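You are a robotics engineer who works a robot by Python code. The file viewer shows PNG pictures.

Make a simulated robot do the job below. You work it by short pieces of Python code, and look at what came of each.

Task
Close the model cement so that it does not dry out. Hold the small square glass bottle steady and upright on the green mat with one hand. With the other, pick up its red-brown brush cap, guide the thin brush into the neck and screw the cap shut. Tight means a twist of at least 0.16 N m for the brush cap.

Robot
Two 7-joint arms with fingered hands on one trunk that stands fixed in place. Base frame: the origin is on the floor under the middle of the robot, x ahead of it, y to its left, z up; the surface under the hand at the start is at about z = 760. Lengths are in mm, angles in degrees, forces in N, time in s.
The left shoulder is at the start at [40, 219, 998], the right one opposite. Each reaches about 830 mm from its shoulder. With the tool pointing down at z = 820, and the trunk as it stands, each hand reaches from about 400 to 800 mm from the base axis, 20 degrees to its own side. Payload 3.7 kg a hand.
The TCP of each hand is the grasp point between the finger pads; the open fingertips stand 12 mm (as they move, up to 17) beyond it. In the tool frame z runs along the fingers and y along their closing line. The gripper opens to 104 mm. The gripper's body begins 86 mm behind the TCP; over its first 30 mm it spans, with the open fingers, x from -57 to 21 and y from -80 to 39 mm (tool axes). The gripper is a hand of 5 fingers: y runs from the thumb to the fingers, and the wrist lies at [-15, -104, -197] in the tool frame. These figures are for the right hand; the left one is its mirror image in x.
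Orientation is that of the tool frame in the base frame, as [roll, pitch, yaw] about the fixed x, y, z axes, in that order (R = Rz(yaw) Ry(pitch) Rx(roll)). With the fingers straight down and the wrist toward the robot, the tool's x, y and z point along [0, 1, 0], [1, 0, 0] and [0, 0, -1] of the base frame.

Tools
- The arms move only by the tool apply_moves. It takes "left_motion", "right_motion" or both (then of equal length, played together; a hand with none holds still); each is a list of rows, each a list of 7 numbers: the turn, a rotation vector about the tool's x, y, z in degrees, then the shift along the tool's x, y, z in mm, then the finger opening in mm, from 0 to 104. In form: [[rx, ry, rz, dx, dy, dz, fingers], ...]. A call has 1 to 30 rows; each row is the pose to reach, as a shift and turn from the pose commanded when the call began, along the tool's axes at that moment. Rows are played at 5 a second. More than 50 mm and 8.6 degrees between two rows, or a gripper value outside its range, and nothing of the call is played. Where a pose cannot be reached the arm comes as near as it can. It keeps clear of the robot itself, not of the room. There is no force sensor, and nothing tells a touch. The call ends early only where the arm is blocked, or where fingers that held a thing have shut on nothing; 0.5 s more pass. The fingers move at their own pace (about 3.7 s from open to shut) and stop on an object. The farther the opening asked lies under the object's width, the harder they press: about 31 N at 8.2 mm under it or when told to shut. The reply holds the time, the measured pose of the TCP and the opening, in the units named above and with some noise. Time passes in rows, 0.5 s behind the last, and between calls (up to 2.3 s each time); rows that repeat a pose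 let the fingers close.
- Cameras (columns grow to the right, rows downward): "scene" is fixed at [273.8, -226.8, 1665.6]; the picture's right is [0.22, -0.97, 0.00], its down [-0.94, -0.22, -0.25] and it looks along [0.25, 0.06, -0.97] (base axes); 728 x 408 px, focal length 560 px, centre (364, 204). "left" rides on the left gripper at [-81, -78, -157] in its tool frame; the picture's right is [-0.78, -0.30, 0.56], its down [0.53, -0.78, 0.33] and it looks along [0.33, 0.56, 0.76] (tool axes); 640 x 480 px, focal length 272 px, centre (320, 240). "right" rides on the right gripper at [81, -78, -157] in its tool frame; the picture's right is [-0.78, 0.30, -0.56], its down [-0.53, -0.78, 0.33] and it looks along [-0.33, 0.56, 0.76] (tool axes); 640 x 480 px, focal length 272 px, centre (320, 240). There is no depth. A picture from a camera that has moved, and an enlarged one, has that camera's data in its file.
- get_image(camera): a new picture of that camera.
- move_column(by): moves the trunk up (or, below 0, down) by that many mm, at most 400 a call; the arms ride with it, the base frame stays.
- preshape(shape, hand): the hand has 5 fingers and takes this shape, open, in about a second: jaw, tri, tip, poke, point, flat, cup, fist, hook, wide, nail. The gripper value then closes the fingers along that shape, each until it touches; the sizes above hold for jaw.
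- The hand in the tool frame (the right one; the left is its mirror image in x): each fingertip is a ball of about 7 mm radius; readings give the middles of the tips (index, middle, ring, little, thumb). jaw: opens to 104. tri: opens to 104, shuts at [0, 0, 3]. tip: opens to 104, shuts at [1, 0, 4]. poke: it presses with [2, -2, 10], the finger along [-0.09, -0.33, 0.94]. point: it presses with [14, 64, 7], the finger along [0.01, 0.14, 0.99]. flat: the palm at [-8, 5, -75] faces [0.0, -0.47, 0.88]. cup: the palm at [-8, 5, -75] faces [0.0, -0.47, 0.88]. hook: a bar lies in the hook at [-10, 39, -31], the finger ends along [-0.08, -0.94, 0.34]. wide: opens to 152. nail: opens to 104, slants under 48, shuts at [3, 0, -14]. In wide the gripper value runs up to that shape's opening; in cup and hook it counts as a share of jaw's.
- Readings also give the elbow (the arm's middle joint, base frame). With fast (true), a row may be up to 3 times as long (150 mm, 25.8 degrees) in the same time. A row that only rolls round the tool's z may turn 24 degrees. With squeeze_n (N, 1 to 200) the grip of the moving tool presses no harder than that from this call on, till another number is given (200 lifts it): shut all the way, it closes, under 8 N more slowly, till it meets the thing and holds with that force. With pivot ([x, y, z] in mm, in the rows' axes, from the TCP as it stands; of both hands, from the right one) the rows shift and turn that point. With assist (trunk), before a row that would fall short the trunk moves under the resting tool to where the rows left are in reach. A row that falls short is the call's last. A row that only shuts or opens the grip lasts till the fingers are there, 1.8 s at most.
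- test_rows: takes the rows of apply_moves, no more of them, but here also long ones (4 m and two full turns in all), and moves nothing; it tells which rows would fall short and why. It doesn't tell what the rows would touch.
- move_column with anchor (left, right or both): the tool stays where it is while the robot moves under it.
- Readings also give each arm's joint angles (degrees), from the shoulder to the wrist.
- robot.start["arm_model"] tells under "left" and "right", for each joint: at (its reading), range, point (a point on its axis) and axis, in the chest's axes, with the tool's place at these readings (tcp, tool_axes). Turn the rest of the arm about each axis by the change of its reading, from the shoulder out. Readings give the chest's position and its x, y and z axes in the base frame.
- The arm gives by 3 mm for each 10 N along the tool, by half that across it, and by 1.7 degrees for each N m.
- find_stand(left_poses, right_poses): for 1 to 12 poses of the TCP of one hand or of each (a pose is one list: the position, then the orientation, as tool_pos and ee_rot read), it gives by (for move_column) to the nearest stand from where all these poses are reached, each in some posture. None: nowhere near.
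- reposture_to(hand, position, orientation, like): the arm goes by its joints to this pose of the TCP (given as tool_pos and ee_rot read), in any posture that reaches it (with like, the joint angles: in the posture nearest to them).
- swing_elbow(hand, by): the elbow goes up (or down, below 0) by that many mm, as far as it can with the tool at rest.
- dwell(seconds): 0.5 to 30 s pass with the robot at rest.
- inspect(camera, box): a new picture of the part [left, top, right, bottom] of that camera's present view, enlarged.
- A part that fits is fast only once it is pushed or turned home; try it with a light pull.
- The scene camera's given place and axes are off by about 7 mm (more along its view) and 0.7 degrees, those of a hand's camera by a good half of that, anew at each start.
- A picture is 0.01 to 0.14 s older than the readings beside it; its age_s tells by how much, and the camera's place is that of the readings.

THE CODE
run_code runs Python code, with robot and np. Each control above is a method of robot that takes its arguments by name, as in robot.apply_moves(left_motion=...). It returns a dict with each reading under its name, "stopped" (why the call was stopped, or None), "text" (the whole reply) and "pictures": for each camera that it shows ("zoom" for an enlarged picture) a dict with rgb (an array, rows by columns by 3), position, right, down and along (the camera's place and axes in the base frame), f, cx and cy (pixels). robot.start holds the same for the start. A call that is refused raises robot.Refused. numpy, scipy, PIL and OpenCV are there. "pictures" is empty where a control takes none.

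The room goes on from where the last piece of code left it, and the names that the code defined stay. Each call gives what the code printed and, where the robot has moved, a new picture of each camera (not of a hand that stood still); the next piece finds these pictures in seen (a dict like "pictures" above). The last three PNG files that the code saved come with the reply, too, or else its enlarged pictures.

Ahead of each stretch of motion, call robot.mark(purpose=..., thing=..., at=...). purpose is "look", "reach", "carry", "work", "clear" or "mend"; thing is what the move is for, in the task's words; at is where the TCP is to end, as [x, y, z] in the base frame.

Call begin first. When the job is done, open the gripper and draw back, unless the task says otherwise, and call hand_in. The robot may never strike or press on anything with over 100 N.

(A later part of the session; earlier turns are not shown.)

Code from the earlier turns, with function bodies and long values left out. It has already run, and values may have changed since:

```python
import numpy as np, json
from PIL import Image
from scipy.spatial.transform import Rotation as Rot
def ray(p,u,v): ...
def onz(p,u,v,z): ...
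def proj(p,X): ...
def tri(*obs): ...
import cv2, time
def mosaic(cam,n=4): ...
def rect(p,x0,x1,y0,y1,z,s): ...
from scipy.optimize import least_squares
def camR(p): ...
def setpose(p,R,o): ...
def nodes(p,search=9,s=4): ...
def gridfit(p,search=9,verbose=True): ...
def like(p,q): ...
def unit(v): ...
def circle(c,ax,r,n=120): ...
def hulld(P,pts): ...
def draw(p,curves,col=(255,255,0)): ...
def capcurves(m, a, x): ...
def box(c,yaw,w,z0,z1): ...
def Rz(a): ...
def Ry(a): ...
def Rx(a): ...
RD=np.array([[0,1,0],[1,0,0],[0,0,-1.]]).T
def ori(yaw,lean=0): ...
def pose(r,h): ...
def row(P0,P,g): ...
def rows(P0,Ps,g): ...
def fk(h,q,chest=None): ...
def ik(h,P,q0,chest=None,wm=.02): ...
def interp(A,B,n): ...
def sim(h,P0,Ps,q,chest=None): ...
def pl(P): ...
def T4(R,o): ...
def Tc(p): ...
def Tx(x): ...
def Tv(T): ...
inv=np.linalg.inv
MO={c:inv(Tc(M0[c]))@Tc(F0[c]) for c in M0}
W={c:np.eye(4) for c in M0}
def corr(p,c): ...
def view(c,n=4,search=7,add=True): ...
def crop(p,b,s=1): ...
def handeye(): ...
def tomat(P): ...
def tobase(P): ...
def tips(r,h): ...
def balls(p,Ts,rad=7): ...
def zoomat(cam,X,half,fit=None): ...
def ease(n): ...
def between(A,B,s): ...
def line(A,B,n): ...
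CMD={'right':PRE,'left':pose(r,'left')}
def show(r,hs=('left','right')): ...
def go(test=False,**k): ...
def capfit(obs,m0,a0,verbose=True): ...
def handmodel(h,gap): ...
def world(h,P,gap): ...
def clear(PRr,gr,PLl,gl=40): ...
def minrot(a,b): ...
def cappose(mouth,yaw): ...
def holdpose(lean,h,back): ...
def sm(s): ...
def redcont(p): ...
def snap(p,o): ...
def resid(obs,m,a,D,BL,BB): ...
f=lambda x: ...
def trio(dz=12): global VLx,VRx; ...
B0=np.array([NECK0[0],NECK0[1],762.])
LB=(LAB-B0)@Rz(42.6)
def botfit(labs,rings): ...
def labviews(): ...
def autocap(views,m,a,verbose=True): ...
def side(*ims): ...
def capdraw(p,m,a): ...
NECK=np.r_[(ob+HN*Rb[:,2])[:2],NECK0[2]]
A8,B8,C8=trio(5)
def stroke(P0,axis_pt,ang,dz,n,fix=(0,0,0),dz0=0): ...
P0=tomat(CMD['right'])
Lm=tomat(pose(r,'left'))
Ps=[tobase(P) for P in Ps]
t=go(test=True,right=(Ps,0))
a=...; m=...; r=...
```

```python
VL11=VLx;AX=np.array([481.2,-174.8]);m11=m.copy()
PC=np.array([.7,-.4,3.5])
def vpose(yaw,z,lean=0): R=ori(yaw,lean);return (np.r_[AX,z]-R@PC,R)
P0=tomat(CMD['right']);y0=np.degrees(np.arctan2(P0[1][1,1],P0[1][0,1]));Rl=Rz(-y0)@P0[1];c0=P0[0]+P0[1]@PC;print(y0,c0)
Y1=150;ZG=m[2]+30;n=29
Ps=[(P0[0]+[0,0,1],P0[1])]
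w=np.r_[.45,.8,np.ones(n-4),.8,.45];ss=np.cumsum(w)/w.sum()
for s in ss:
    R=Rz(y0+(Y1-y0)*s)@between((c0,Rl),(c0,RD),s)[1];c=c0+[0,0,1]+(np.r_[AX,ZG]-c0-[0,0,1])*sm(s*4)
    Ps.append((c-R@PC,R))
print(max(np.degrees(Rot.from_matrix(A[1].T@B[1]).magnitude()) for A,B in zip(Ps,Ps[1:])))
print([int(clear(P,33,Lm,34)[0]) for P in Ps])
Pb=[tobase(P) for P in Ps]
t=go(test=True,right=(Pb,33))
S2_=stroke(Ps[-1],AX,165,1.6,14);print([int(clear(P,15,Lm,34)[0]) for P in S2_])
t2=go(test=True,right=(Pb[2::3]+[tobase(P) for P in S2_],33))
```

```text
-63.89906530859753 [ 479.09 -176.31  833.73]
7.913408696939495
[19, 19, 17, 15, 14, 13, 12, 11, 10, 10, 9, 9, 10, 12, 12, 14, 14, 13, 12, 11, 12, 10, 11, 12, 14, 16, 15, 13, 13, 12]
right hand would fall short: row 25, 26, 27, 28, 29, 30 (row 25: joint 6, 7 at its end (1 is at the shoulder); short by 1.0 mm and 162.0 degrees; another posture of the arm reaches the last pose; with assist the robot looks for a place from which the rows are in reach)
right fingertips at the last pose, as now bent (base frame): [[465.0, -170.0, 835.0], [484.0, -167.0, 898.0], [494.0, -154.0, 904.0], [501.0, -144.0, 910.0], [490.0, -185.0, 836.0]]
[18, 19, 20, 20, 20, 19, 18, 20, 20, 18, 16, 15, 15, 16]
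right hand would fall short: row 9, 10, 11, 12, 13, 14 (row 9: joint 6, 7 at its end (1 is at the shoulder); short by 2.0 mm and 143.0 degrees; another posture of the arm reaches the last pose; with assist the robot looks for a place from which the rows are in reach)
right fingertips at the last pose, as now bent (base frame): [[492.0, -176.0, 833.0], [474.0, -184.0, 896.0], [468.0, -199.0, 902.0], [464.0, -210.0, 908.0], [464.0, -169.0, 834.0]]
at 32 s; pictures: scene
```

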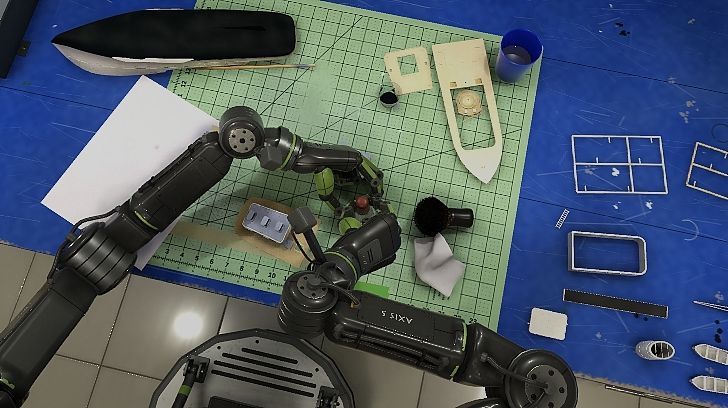

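```python
def rows(P0,Ps,g):
    gs=np.broadcast_to(g,len(Ps));out=[];prev=np.zeros(3)
    for P,k in zip(Ps,gs):
        x=np.array(row(P0,P,k),float);nn=np.linalg.norm(x[:3])
        if nn>1:
            alt=x[:3]*(1-360/nn)
            if np.linalg.norm(alt-prev)<np.linalg.norm(x[:3]-prev): x[:3]=alt
        prev=x[:3].copy();out.append([float(v) for v in x])
    return out
t=go(test=True,right=(Pb,33));t2=go(test=True,right=(Pb[2::3]+[tobase(P) for P in S2_],33))
if 'every row is in reach' in t and 'every row is in reach' in t2:
    Pb[0]=CMD['right']
    robot.mark(purpose='reach',thing='brush cap, new grip for the next turn',at=[float(v) for v in Pb[-1][0]])
    r=go(right=(Pb,33));r12=r
    A9,B9,C9=trio(5);VL12=VLx
    Image.fromarray(capdraw(B9,m,a)).save('a.png');Image.fromarray(capdraw(C9,m,a)).save('b.png')
    print(tips(r,'right')[[0,4]]-m)
```

```text
every row is in reach
right fingertips at the last pose, as now bent (base frame): [[465.0, -170.0, 835.0], [484.0, -167.0, 898.0], [494.0, -154.0, 904.0], [501.0, -144.0, 910.0], [490.0, -185.0, 836.0]]
every row is in reach
right fingertips at the last pose, as now bent (base frame): [[492.0, -176.0, 833.0], [474.0, -184.0, 896.0], [468.0, -199.0, 902.0], [464.0, -210.0, 908.0], [464.0, -169.0, 834.0]]
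t 39.2 stopped None
left [ 482.8 -172.   787.4] err [-0.14 -0.5   4.57] rot err [-0.15 -0.08 -0.09] gap 33.1 
  tips [[-9.1, 23.5, 4.1], [9.0, 26.5, 3.7], [25.1, -3.9, -66.6], [36.5, -6.4, -71.2], [0.1, -24.7, 2.5]] 
  q [54.9, -1.0, -44.1, 64.2, 84.4, -67.2, 8.8] elbow [307.2, 202.8, 826.4]
right [ 478.9 -174.9  838.1] err [ 0.66 -0.83 -0.6 ] rot err [-0.04 -0.12  0.21] gap 32.0 
  tips [[0.2, 24.9, 2.9], [-9.4, -3.8, -47.3], [-24.9, -6.5, -55.0], [-35.8, -8.1, -62.2], [0.0, -24.4, 2.9]] 
  q [90.5, 30.3, -82.7, 65.3, 122.5, -110.7, -106.5] elbow [324.8, -362.4, 999.8]
59 nodes; med res 0.04 dpos [-1.1   0.23 -1.06] drot [-0.09  0.03  0.06]
59 nodes; med res 0.05 dpos [-0.66 -0.04  0.42] drot [-0.04 -0.01 -0.09]
[[-20.95  12.13  29.95]
 [ 21.94 -12.2   30.05]]
at 39 s; pictures: scene, right, a.png, b.png
```

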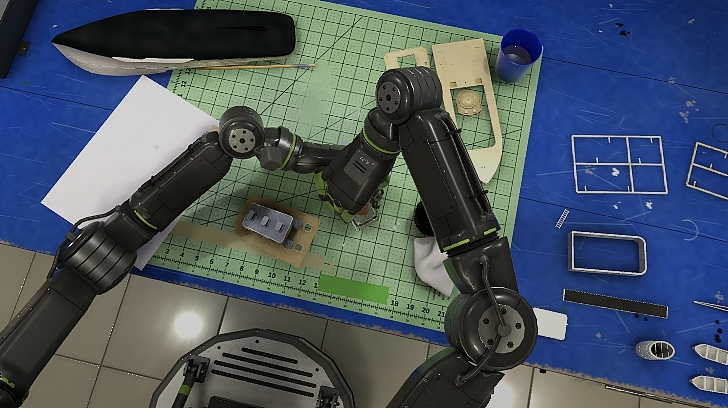

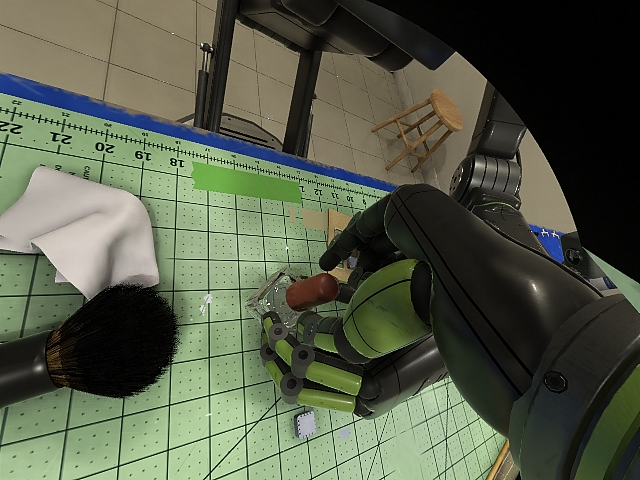

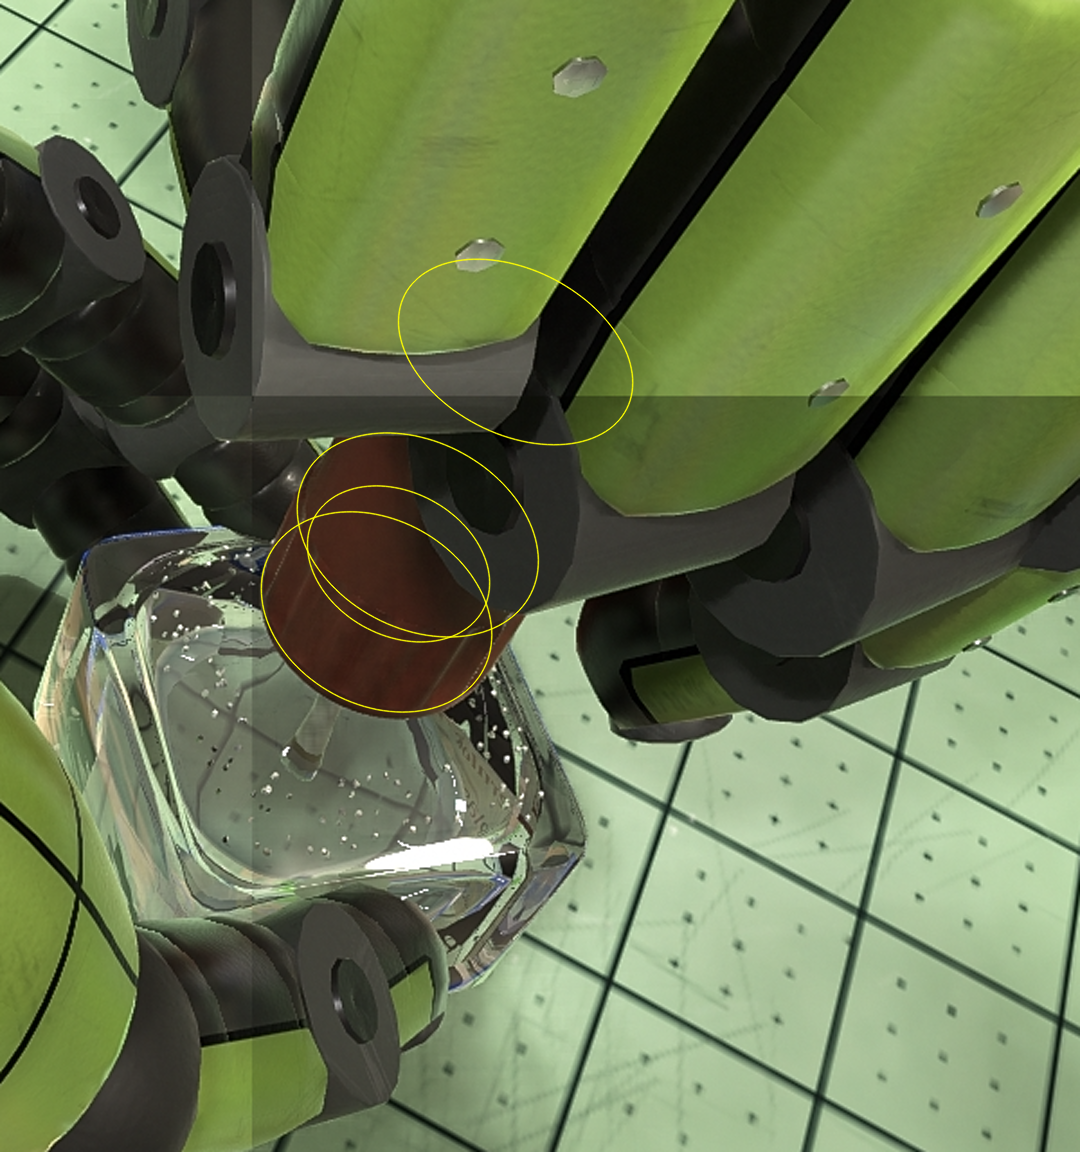

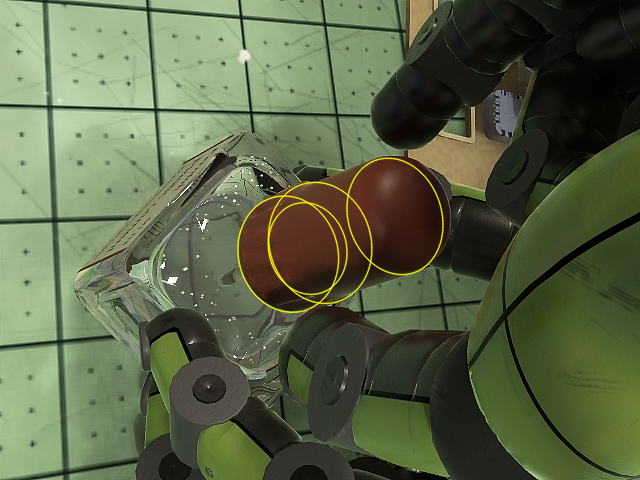

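```python
def ease(n):
    w=np.r_[.45,.8,np.ones(n-4),.8,.45] if n>4 else np.ones(n); return np.cumsum(w)/w.sum()
P0=tomat(CMD['right'])
Ps=[tobase(P) for P in [P0,P0]+stroke(P0,AX,165,1.6,22,dz0=.3)]
robot.mark(purpose='work',thing='screw the brush cap shut',at=[float(v) for v in Ps[-1][0]])
r=go(right=(Ps,0),squeeze_n=22);r13=r
def torque():
    print('left hand turn since unloaded',Rot.from_matrix(camR(VLx)@camR(VL12).T).as_rotvec(degrees=True).round(3).tolist(),'tcp shift',(Tc(VLx)@inv(Tc(VL12))@np.r_[Lm[0],1])[:3]-Lm[0])
    Tt=Tc(VRx)@CT;Pc=tomat(CMD['right']);print('right lag',Rot.from_matrix(Tt[:3,:3]@Pc[1].T).as_rotvec(degrees=True),Tt[:3,3]-Pc[0])
p_,R_=tomat(pose(r12,'right'));CT=inv(W['right']@VRx['nom']@MO['right'])@T4(R_,p_)
A9,B9,C9=trio(5);m,a=autocap([A9,B9,C9],m-[0,0,1.5],a);torque();VL13=VLx;VR13=VRx;B13=B9;m13=m.copy()
Image.fromarray(capdraw(B9,m,a)).save('a.png');Image.fromarray(C9['rgb']).save('b.png')
```

```text
t 45.3 stopped None
left [ 483.  -170.9  786.8] err [0.06 0.6  3.97] rot err [-0.11 -0.04 -0.16] gap 32.9 
  tips [[-8.4, 23.3, 4.7], [8.2, 25.8, 3.2], [25.1, -3.9, -66.6], [36.5, -6.4, -71.2], [0.1, -24.7, 2.5]] 
  q [55.0, -1.0, -44.1, 64.1, 84.4, -67.3, 8.9] elbow [307.2, 202.8, 826.4]
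right [ 478.4 -175.8  836.3] err [-0.04 -0.14 -0.5 ] rot err [ 0.06 -0.25  0.11] gap 11.5 
  tips [[0.6, 12.5, 4.2], [-8.1, -1.3, -59.7], [-25.5, -3.9, -65.8], [-36.8, -5.4, -71.4], [0.3, -15.0, 3.1]] 
  q [100.6, 46.9, -94.8, 120.6, 60.3, -88.1, 89.2] elbow [266.9, -436.2, 1038.0]
61 nodes; med res 0.04 dpos [-1.02 -0.24 -0.92] drot [-0.    0.04 -0.03]
103 nodes; med res 0.04 dpos [-1.36 -0.65 -1.47] drot [0.   0.08 0.  ]
Traceback (most recent call last):
  File "code33", line 12, in <module>
    A9,B9,C9=trio(5);m,a=autocap([A9,B9,C9],m-[0,0,1.5],a);torque();VL13=VLx;VR13=VRx;B13=B9;m13=m.copy()
                         ~~~~~~~^^^^^^^^^^^^^^^^^^^^^^^^^^
  File "code25", line 14, in autocap
    c=redcont(p);h=cv2.convexHull(c.astype(np.float32))
  File "code21", line 5, in redcont
    c=max(cv2.findContours(mk,cv2.RETR_EXTERNAL,cv2.CHAIN_APPROX_NONE)[0],key=cv2.contourArea)[:,0]
      ~~~^^^^^^^^^^^^^^^^^^^^^^^^^^^^^^^^^^^^^^^^^^^^^^^^^^^^^^^^^^^^^^^^^^^^^^^^^^^^^^^^^^^^^
ValueError: max() iterable argument is empty
at 45 s; pictures: scene, right, 500_zoom.png, 501_zoom.png, 502_zoom.png
```

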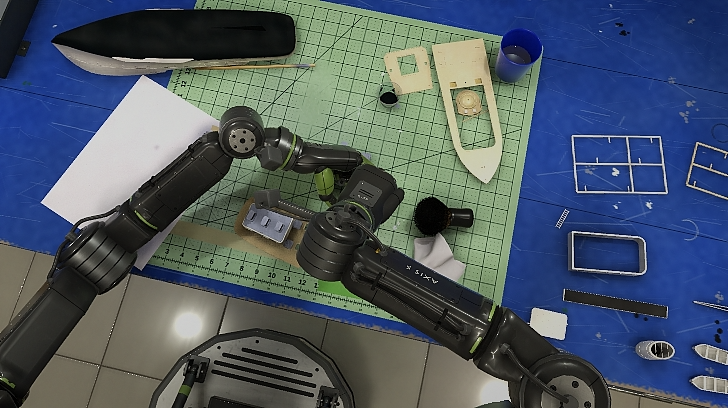

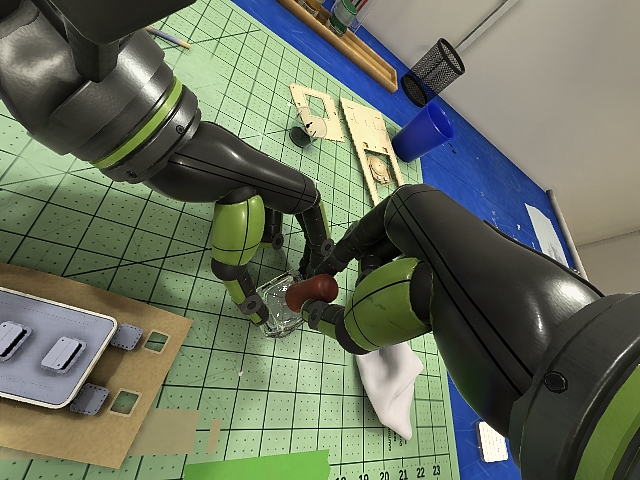

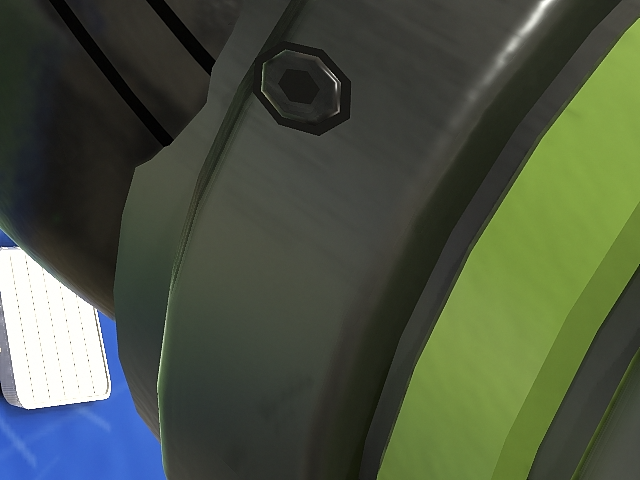

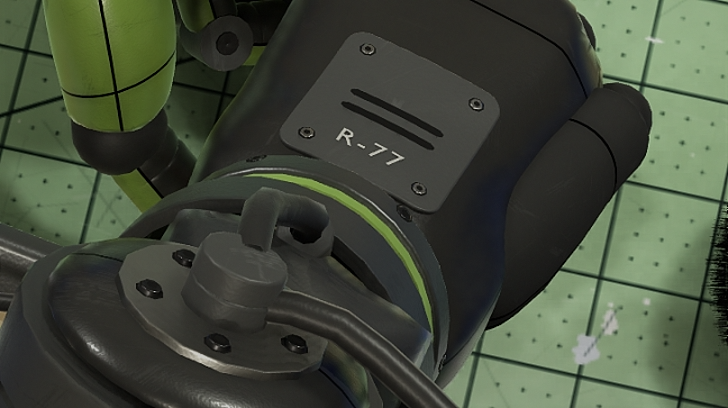

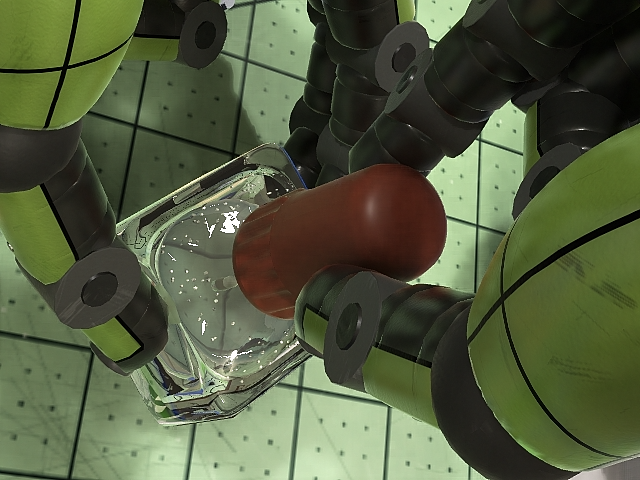

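```python
m,a=autocap([B9,C9],m-[0,0,1.5],a);torque();VL13=VLx;VR13=VRx;B13=B9;m13=m.copy()
def bright(im,g=.6): return (255*(im/255.)**g).astype(np.uint8)
Image.fromarray(bright(capdraw(B9,m,a))).save('a.png')
```

```text
cap mouth [ 480.48 -175.05  804.11] rel neck [-0.91 -0.28 -9.31] axis deg [ 0.03 -0.29] pts [{'k': 47, 'b': 37}, {'k': 46, 'b': 48}] res 0.15
left hand turn since unloaded [0.056, 0.071, -0.015] tcp shift [-0.25 -0.32  0.02]
right lag [-0.15 -0.24  0.1 ] [-0.86  0.74  0.04]
at 45 s; pictures: a.png
```

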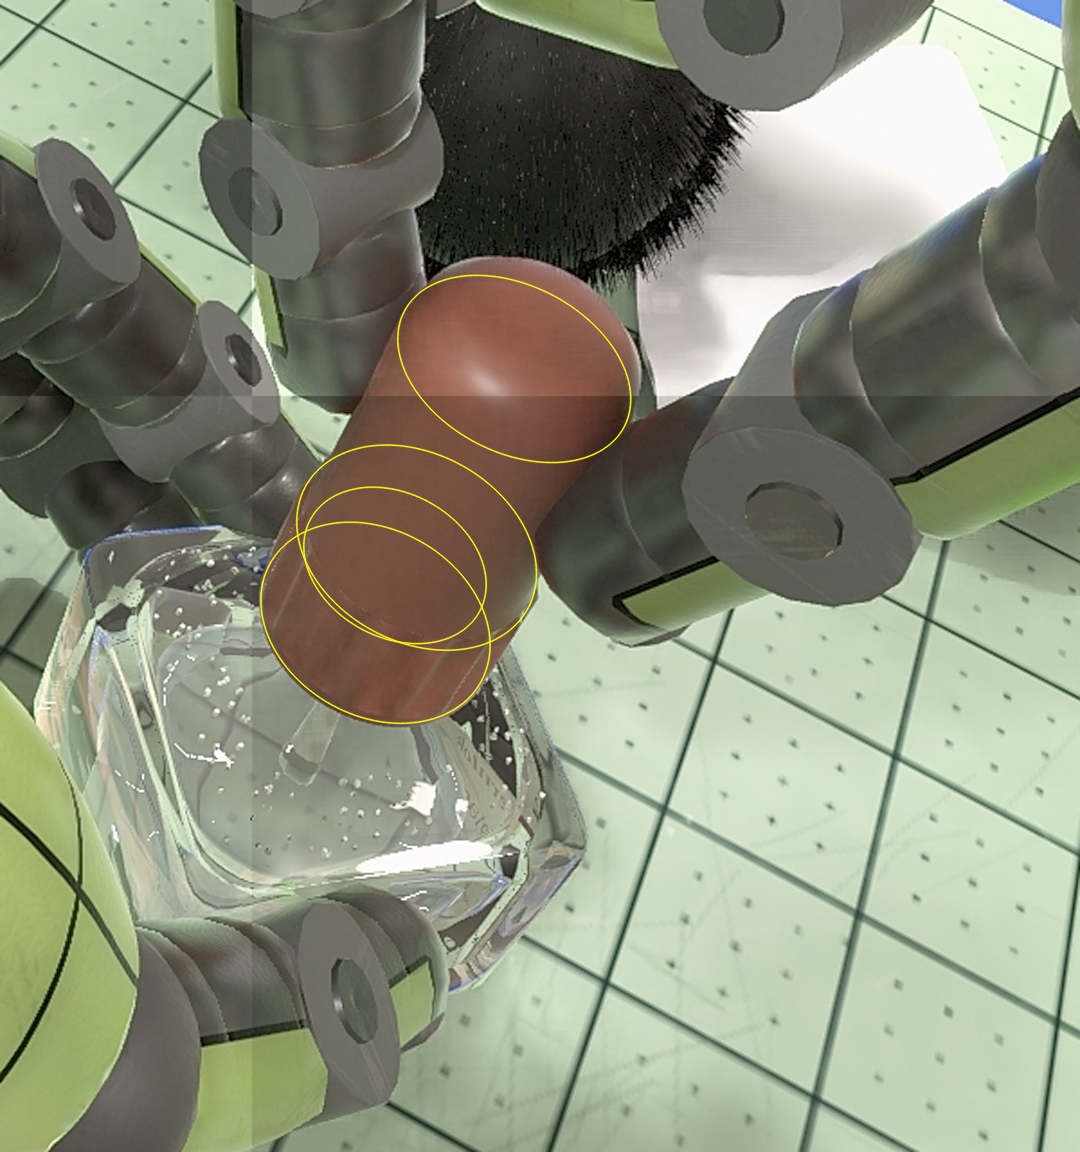

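```python
AX=np.array([481.0,-174.9]);ZG=m[2]+30
P0=tomat(CMD['right']);tgt=vpose(150,ZG)
Ps=[P0]+[vpose(-15+165*s,(P0[0]+P0[1]@PC)[2]*(1-s)+ZG*s) for s in ease(21)]
print(min(clear(P,33,Lm,34)[0] for P in Ps))
Pb=[tobase(P) for P in Ps]
robot.mark(purpose='reach',thing='brush cap, new grip for the next turn',at=[float(v) for v in Pb[-1][0]])
r=go(right=(Pb,31))
assert r['stopped'] is None
VL12=view('left',add=False)
P0=tomat(CMD['right'])
Ps=[tobase(P) for P in [P0,P0]+stroke(P0,AX,65,.55,9,dz0=.2)]
robot.mark(purpose='work',thing='screw the brush cap shut',at=[float(v) for v in Ps[-1][0]])
r=go(right=(Ps,0));r14=r
A9,B9,C9=trio(5);m,a=autocap([B9,C9],m-[0,0,.5],a);torque();VL14=VLx;VR14=VRx;m14=m.copy()
Image.fromarray(bright(capdraw(B9,m,a))).save('a.png');Image.fromarray(bright(C9['rgb'])).save('b.png')
```

```text
9.0
t 50.7 stopped None
left [ 483.3 -170.5  786.5] err [0.36 1.   3.67] rot err [-0.09 -0.16 -0.19] gap 32.9 
  tips [[-8.4, 23.3, 4.7], [8.2, 25.8, 3.2], [25.1, -3.9, -66.6], [36.5, -6.4, -71.2], [0.1, -24.7, 2.5]] 
  q [54.6, -1.1, -43.9, 64.0, 84.2, -67.3, 8.4] elbow [306.2, 199.1, 829.1]
right [ 478.2 -174.6  838. ] err [ 0.16 -0.43  0.71] rot err [0.3  0.27 0.11] gap 30.2 
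  tips [[-0.1, 23.0, 4.4], [-9.2, -4.2, -46.8], [-24.9, -6.9, -54.8], [-36.4, -8.3, -62.1], [0.1, -24.0, 2.8]] 
  q [90.3, 30.2, -83.3, 64.8, 123.0, -110.4, -107.1] elbow [325.3, -360.8, 1003.3]
59 nodes; med res 0.04 dpos [-0.31  0.52  0.41] drot [-0.09  0.05 -0.03]
t 54.6 stopped None
left [ 482.5 -169.1  786.2] err [-0.44  2.4   3.37] rot err [-0.04 -0.12 -0.16] gap 32.9 
  tips [[-8.4, 23.3, 4.7], [8.2, 25.8, 3.2], [25.1, -3.9, -66.6], [36.5, -6.4, -71.2], [0.1, -24.7, 2.5]] 
  q [54.9, -1.1, -43.7, 64.0, 84.4, -67.6, 8.6] elbow [306.7, 199.0, 827.5]
right [ 477.4 -175.7  836.1] err [-1.37 -1.06 -0.44] rot err [0.13 0.16 0.1 ] gap 12.6 
  tips [[0.9, 12.5, 3.8], [-8.0, -1.9, -57.6], [-25.4, -4.4, -66.4], [-36.8, -5.6, -71.0], [-0.9, -14.8, 3.3]] 
  q [91.2, 51.8, -84.7, 93.0, 117.4, -69.7, -47.1] elbow [251.4, -455.6, 1006.3]
67 nodes; med res 0.04 dpos [-0.33  0.59  0.43] drot [-0.09  0.06 -0.03]
80 nodes; med res 0.04 dpos [-0.1  -0.88  0.02] drot [ 0.05  0.01 -0.16]
cap mouth [ 481.09 -174.34  803.93] rel neck [-0.3   0.43 -9.48] axis deg [-0.44  0.42] pts [{'k': 83, 'b': 5}, {'k': 55, 'b': 60}] res 0.12
left hand turn since unloaded [0.049, 0.042, -0.08] tcp shift [0.21 0.2  0.12]
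right lag [0.1 0.1 0.1] [-0.65  0.09 -0.27]
at 55 s; pictures: scene, right, a.png, b.png
```

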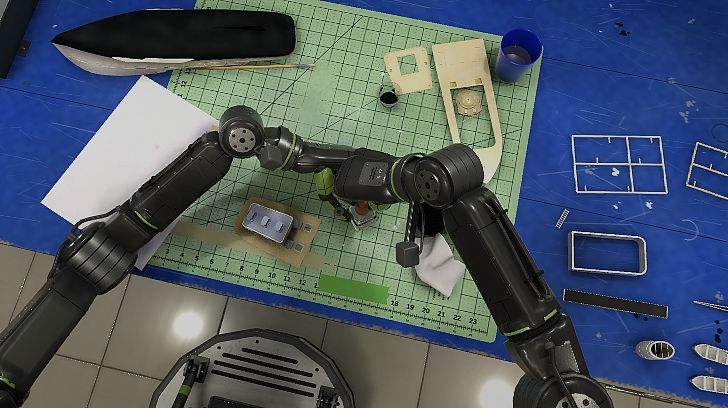

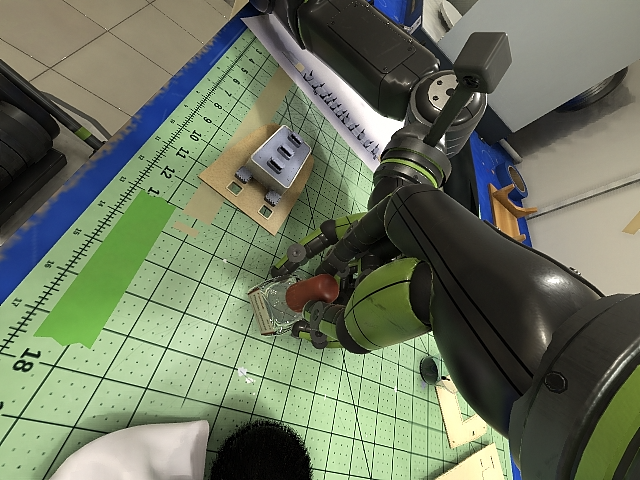

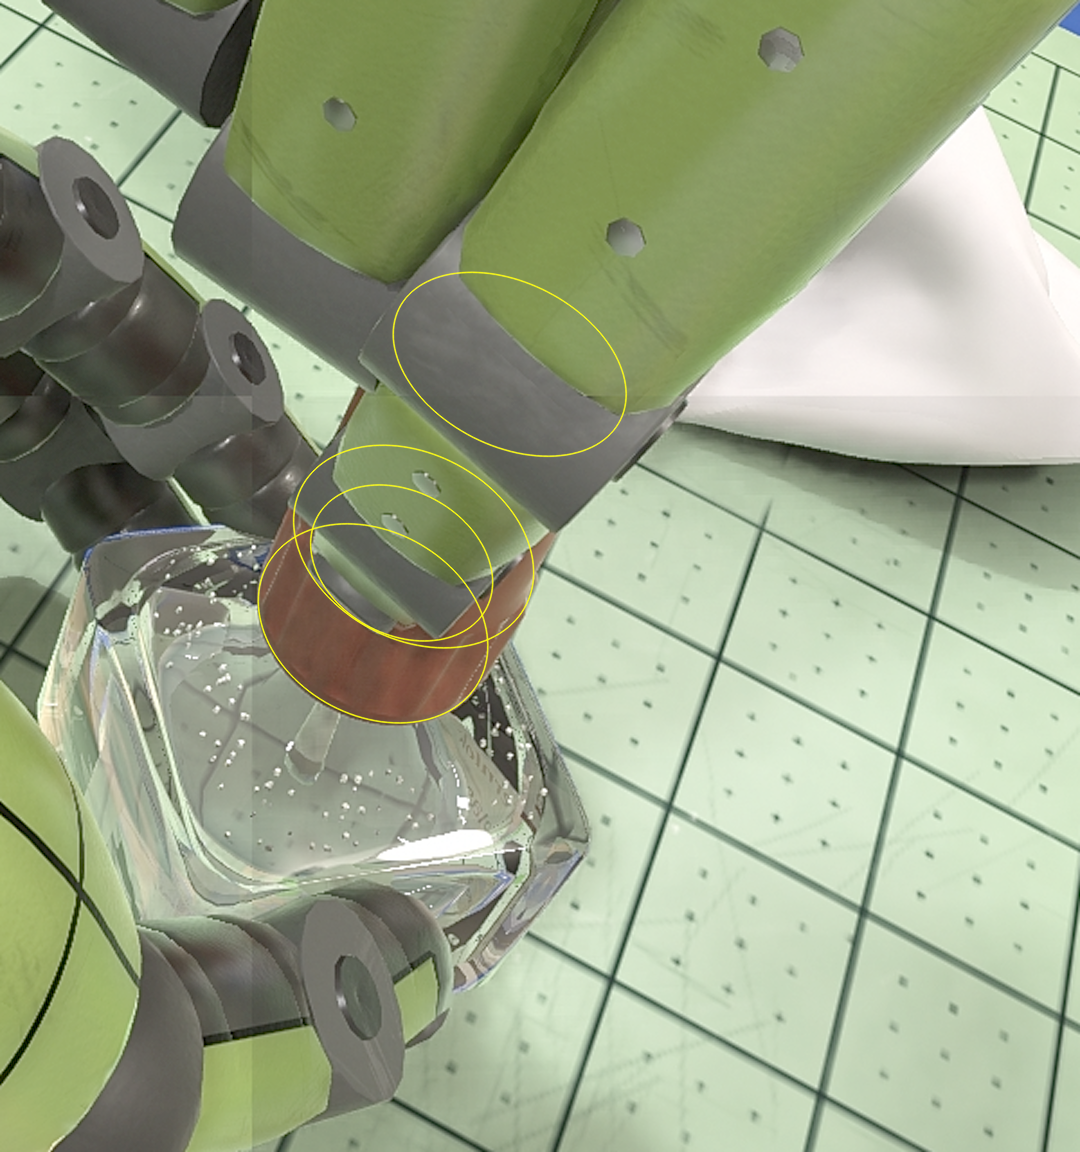

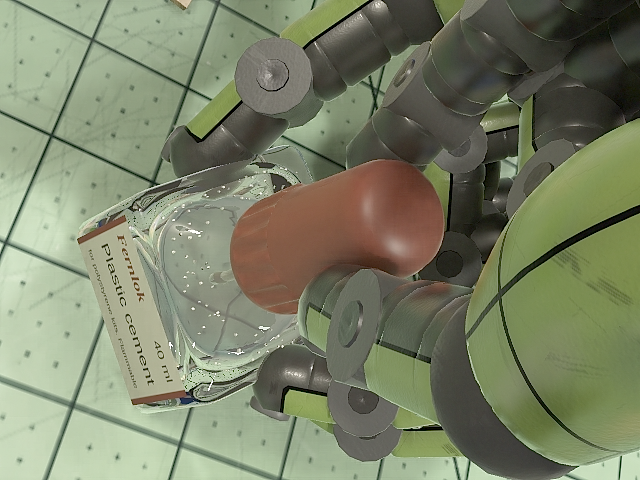

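```python
def unwrap(p,m,yaw):
    th=np.radians(yaw+np.arange(60,210,.15));h=np.arange(15,-1,-.1)
    TH,H=np.meshgrid(th,h);X=np.stack([m[0]+11.1*np.cos(TH),m[1]+11.1*np.sin(TH),m[2]+H],-1).reshape(-1,3)
    uv=proj(p,X).reshape(TH.shape+(2,)).astype(np.float32)-.5
    g=cv2.remap(p['rgb'].astype(np.float32).sum(2),uv[...,0],uv[...,1],cv2.INTER_LINEAR)
    g=cv2.GaussianBlur(g,(0,0),2)/cv2.GaussianBlur(g,(0,0),50)
    return np.clip(128+(g-1)*600,0,255).astype(np.uint8)
UW=[unwrap(VR13,m13,-15),unwrap(VR14,m14,85)]
P0=tomat(CMD['right'])
Ps=[tobase(P) for P in stroke(P0,AX,35,.25,6)]
robot.mark(purpose='work',thing='screw the brush cap shut',at=[float(v) for v in Ps[-1][0]])
r=go(right=(Ps,0));r15=r
A9,B9,C9=trio(5);m,a=autocap([B9,C9],m,a);torque();VL15=VLx;VR15=VRx;m15=m.copy()
UW.append(unwrap(VR15,m15,50))
Image.fromarray(bright(capdraw(B9,m,a))).save('a.png');Image.fromarray(bright(C9['rgb'])).save('b.png');Image.fromarray(np.vstack(UW)).save('c.png')
```

```text
t 56.3 stopped None
left [ 482.7 -169.1  786.4] err [-0.24  2.4   3.57] rot err [ 0.03  0.08 -0.3 ] gap 32.8 
  tips [[-8.4, 23.3, 4.7], [8.4, 26.5, 3.9], [25.1, -3.9, -66.6], [36.5, -6.4, -71.2], [-0.4, -23.4, 2.7]] 
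  q [55.0, -1.2, -43.7, 63.5, 84.5, -67.7, 8.2] elbow [310.6, 199.8, 830.2]
right [ 477.5 -175.2  835.8] err [-1.33 -0.08 -0.49] rot err [0.35 0.21 0.4 ] gap 11.5 
  tips [[0.9, 12.5, 3.8], [-8.0, -1.9, -57.6], [-25.4, -4.4, -66.4], [-36.8, -5.6, -71.0], [-4.6, -15.4, 2.2]] 
  q [96.4, 58.1, -91.3, 108.9, 94.6, -55.8, 0.4] elbow [223.7, -479.2, 1017.2]
67 nodes; med res 0.04 dpos [-1.06  0.68 -0.44] drot [0.03 0.04 0.05]
81 nodes; med res 0.04 dpos [-0.77  0.54 -0.02] drot [-0.1  -0.01 -0.13]
cap mouth [ 481.5  -174.49  803.59] rel neck [ 0.11  0.28 -9.83] axis deg [ 0.04 -0.11] pts [{'k': 42, 'b': 21}, {'k': 56, 'b': 52}] res 0.13
left hand turn since unloaded [0.103, 0.104, -0.254] tcp shift [0.37 0.25 0.34]
right lag [0.3  0.32 0.48] [-0.81  1.52 -0.32]
at 56 s; pictures: scene, right, a.png, b.png, c.png
```

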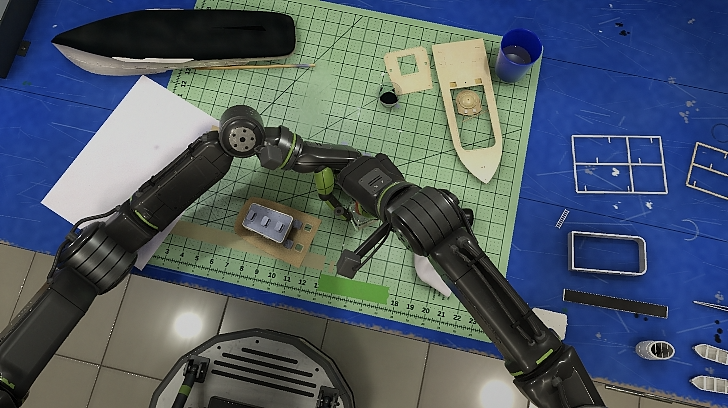

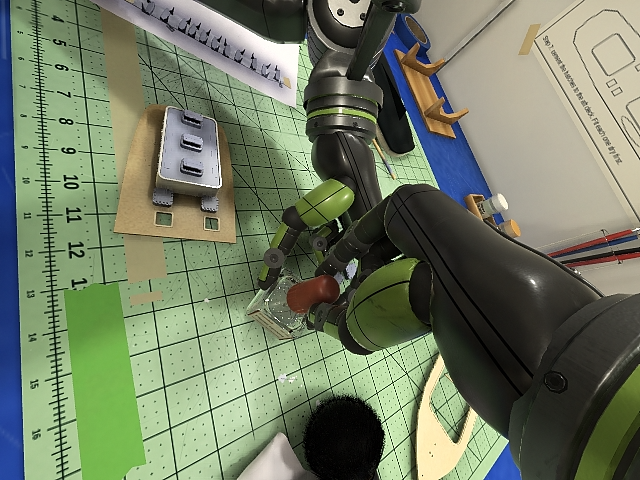

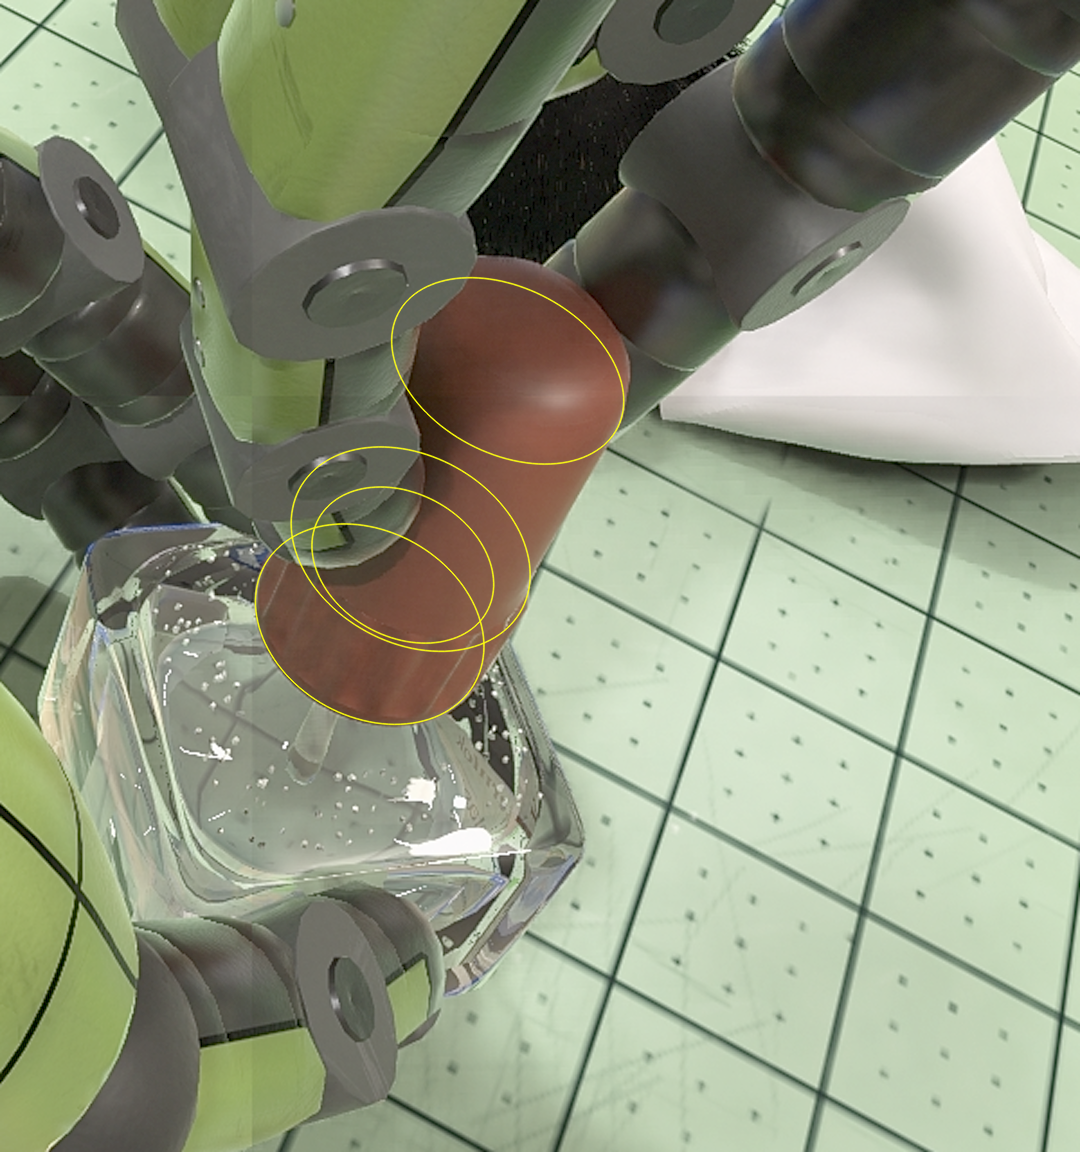

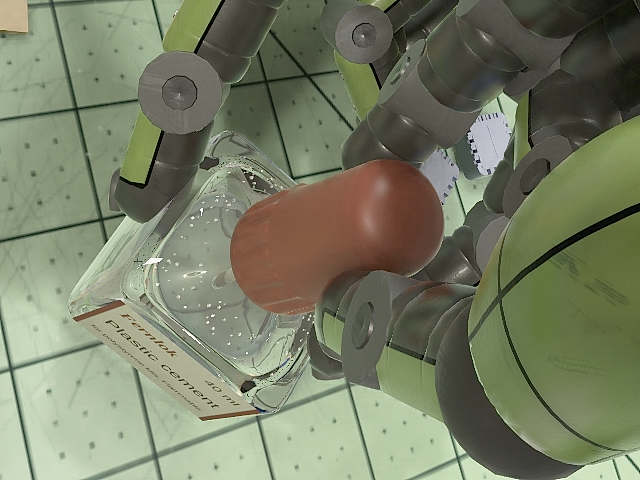

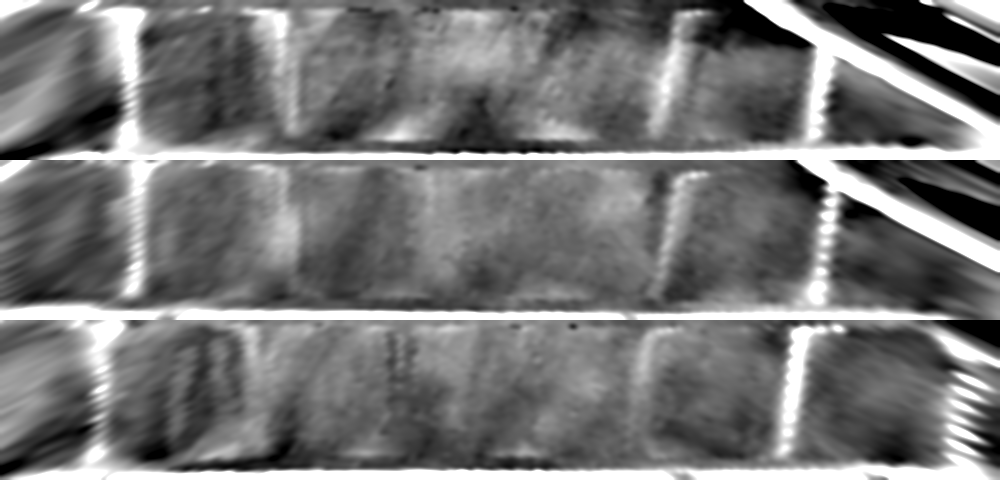

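```python
P0=tomat(CMD['right'])
Ps=[tobase(P) for P in stroke(P0,AX,20,.1,4,fix=P0[1][:,0]*.8)]
robot.mark(purpose='work',thing='screw the brush cap tight',at=[float(v) for v in Ps[-1][0]])
r=go(right=(Ps,0));r16=r
A9,B9,C9=trio(5);m,a=autocap([B9,C9],m,a);torque();VL16=VLx;VR16=VRx;m16=m.copy()
UW.append(unwrap(VR16,m16,30))
Image.fromarray(bright(C9['rgb'])).save('b.png');Image.fromarray(np.vstack(UW)).save('c.png')
```

```text
t 57.5 stopped None
left [ 482.4 -169.3  786.3] err [-0.54  2.2   3.47] rot err [-0.11 -0.04 -0.66] gap 32.8 
  tips [[-10.2, 22.7, 4.4], [9.9, 25.7, 3.7], [25.1, -3.9, -66.6], [36.5, -6.4, -71.2], [1.2, -23.8, 3.2]] 
  q [55.1, -1.2, -43.7, 63.5, 84.6, -67.8, 8.1] elbow [309.3, 199.5, 826.0]
right [ 478.4 -173.8  835.8] err [ 0.07  0.89 -0.39] rot err [ 0.15 -0.07  0.31] gap 11.6 
  tips [[0.9, 12.5, 3.8], [-8.0, -1.9, -57.6], [-25.4, -4.4, -66.4], [-36.8, -5.6, -71.0], [-4.6, -15.4, 2.2]] 
  q [99.8, 57.9, -94.7, 116.3, 76.9, -58.7, 33.2] elbow [220.2, -473.6, 1032.9]
68 nodes; med res 0.04 dpos [-0.45 -0.18 -0.78] drot [-0.06  0.07  0.  ]
96 nodes; med res 0.04 dpos [-0.29 -1.1   0.98] drot [-0.    0.11  0.01]
cap mouth [ 481.08 -174.62  803.57] rel neck [-0.31  0.15 -9.85] axis deg [ 0.58 -0.81] pts [{'k': 45, 'b': 42}, {'k': 52, 'b': 47}] res 0.13
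left hand turn since unloaded [0.068, 0.099, -0.408] tcp shift [0.09 0.08 0.27]
right lag [ 0.08 -0.    0.4 ] [-0.89  1.43 -0.38]
at 57 s; pictures: scene, right, b.png, c.png
```

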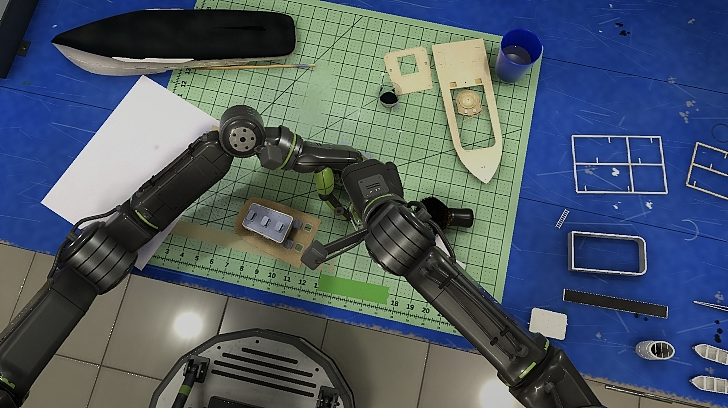

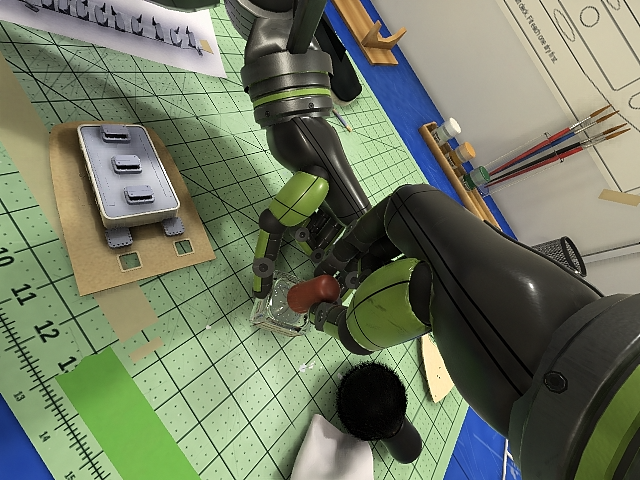

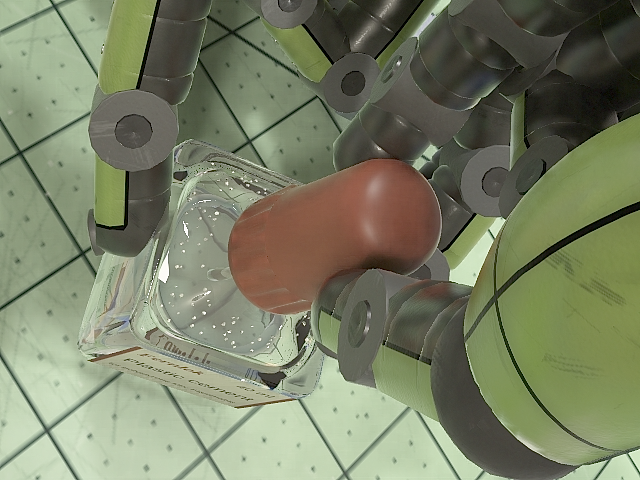

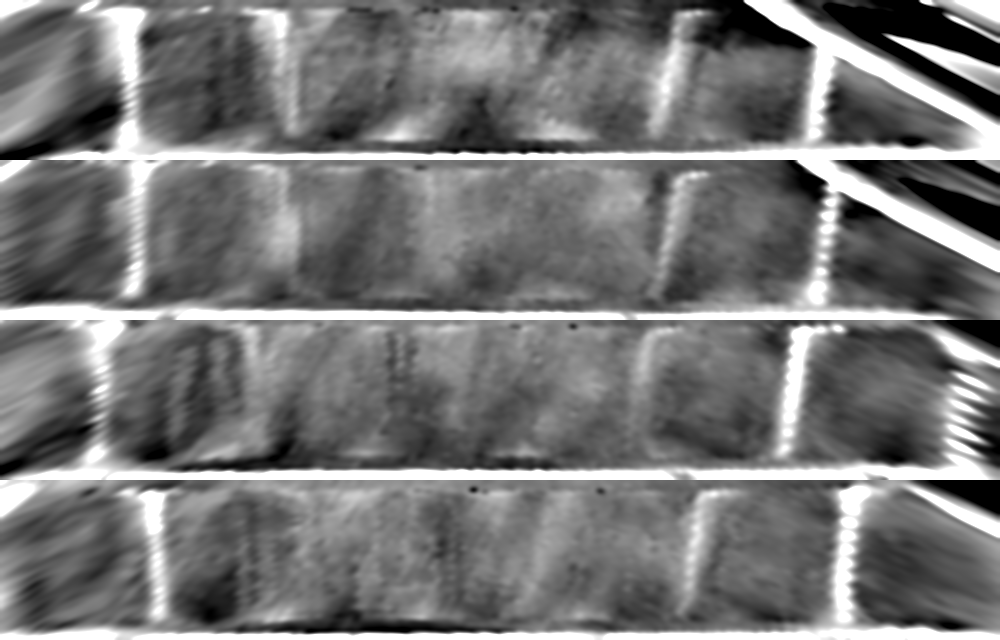

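```python
for V,pts in ((VR14,[(77,240),(124,216),(187,397),(133,405)]),(VR15,[(73,318),(118,299),(259,413),(202,421)]),(VR16,[(87,359),(130,347),(298,399),(239,408)])):
    p=zoomat('right',NECK+[0,0,5],60,V)
    rr=least_squares(lambda x:(proj(p,LB@Rz(42.6+x[2]).T+B0+[x[0],x[1],0])-np.array(pts)).ravel(),[0,0,0]);print(rr.x,np.abs(rr.fun).max())
Image.fromarray(bright(B9['rgb'])).save('a.png')
```

```text
[ 0.13  1.15 -1.62] 1.482275491625387
[ 0.32  1.22 -3.57] 1.5365597853546547
[-0.18  1.34 -4.03] 4.856216574944796
at 57 s; pictures: a.png
```

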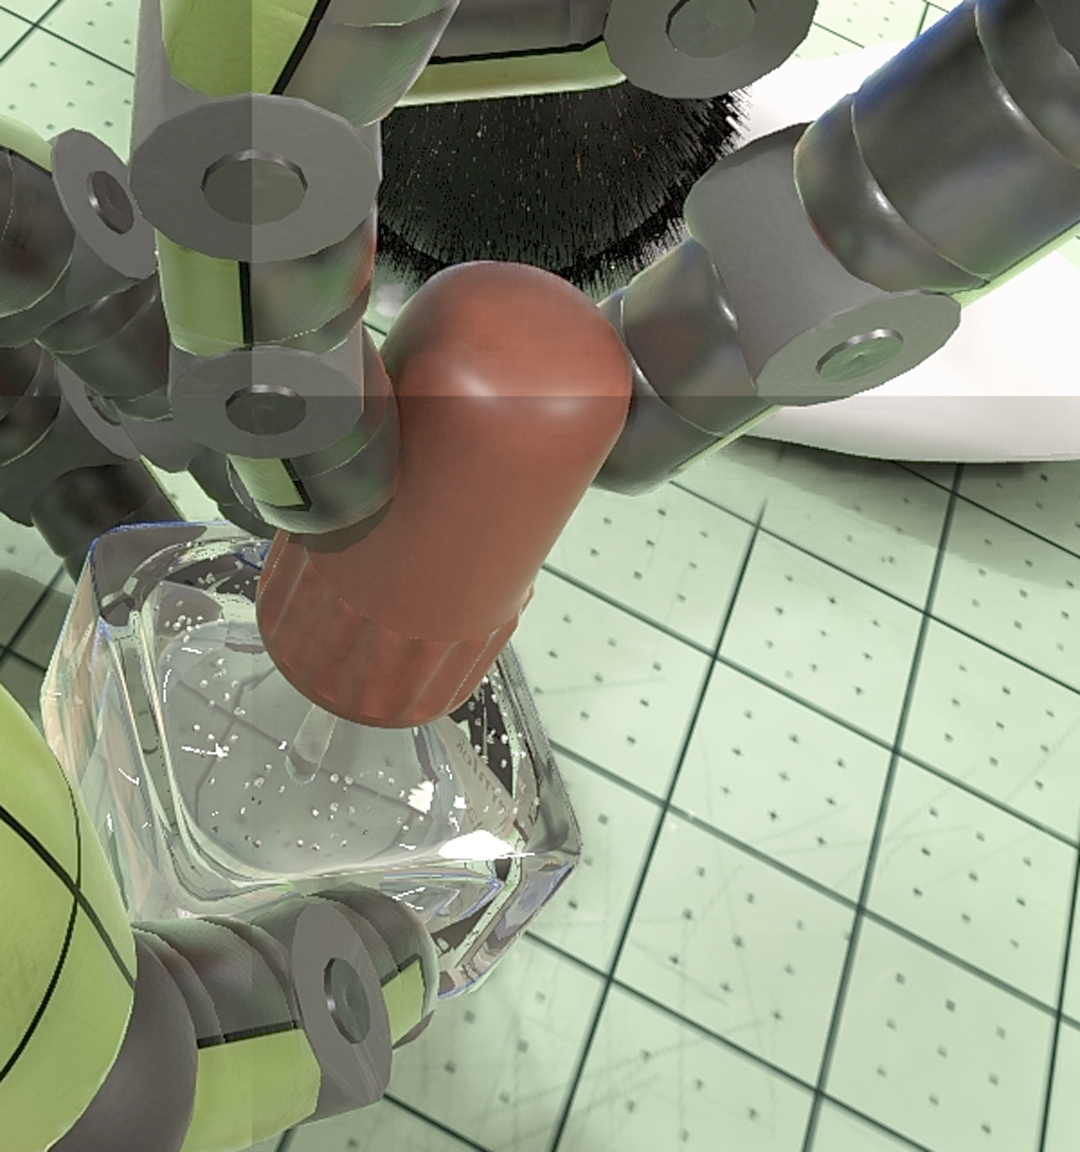

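```python
P0=CMD['right'];REND=(P0[0]+[-25,-110,150],ori(15,0))
robot.mark(purpose='clear',thing='brush cap',at=[float(v) for v in REND[0]])
r=go(right=([P0],36));r17=r
A9,B9,C9=trio(5);m,a=autocap([B9,C9],m,a);torque();VR17=VRx;m17=m.copy()
UW.append(unwrap(VR17,m17,30))
Image.fromarray(bright(C9['rgb'])).save('b.png');Image.fromarray(np.vstack(UW[-2:])).save('c.png')
```

```text
t 59.5 stopped None
left [ 482.3 -169.4  785.9] err [-0.64  2.1   3.07] rot err [-0.07 -0.27 -0.21] gap 32.8 
  tips [[-10.8, 22.6, 3.8], [8.8, 25.5, 4.2], [25.1, -3.9, -66.6], [36.5, -6.4, -71.2], [-1.3, -24.1, 3.5]] 
  q [54.8, -1.1, -43.7, 63.9, 84.4, -67.4, 8.4] elbow [305.9, 199.0, 826.6]
right [ 477.2 -174.   835.9] err [-1.13  0.69 -0.29] rot err [-0.12  0.01  0.11] gap 35.5 
  tips [[0.4, 24.9, 4.1], [-8.2, -3.5, -47.7], [-24.3, -8.0, -55.3], [-37.3, -8.7, -62.1], [0.4, -26.1, 3.6]] 
  q [99.9, 57.7, -94.7, 116.3, 76.7, -59.1, 33.7] elbow [223.4, -476.5, 1029.9]
62 nodes; med res 0.04 dpos [-0.16  0.73 -2.01] drot [ 0.09  0.07 -0.12]
93 nodes; med res 0.04 dpos [-0.15  0.29  0.24] drot [-0.05  0.06 -0.05]
cap mouth [ 480.5  -175.25  803.68] rel neck [-0.89 -0.48 -9.74] axis deg [-0.03  0.18] pts [{'k': 53, 'b': 63}, {'k': 35, 'b': 41}] res 0.15
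left hand turn since unloaded [-0.032, 0.009, -0.053] tcp shift [ 0.   -0.08 -0.17]
right lag [-0.16  0.04 -0.  ] [-0.96  1.09  0.55]
at 59 s; pictures: scene, right, b.png, c.png
```

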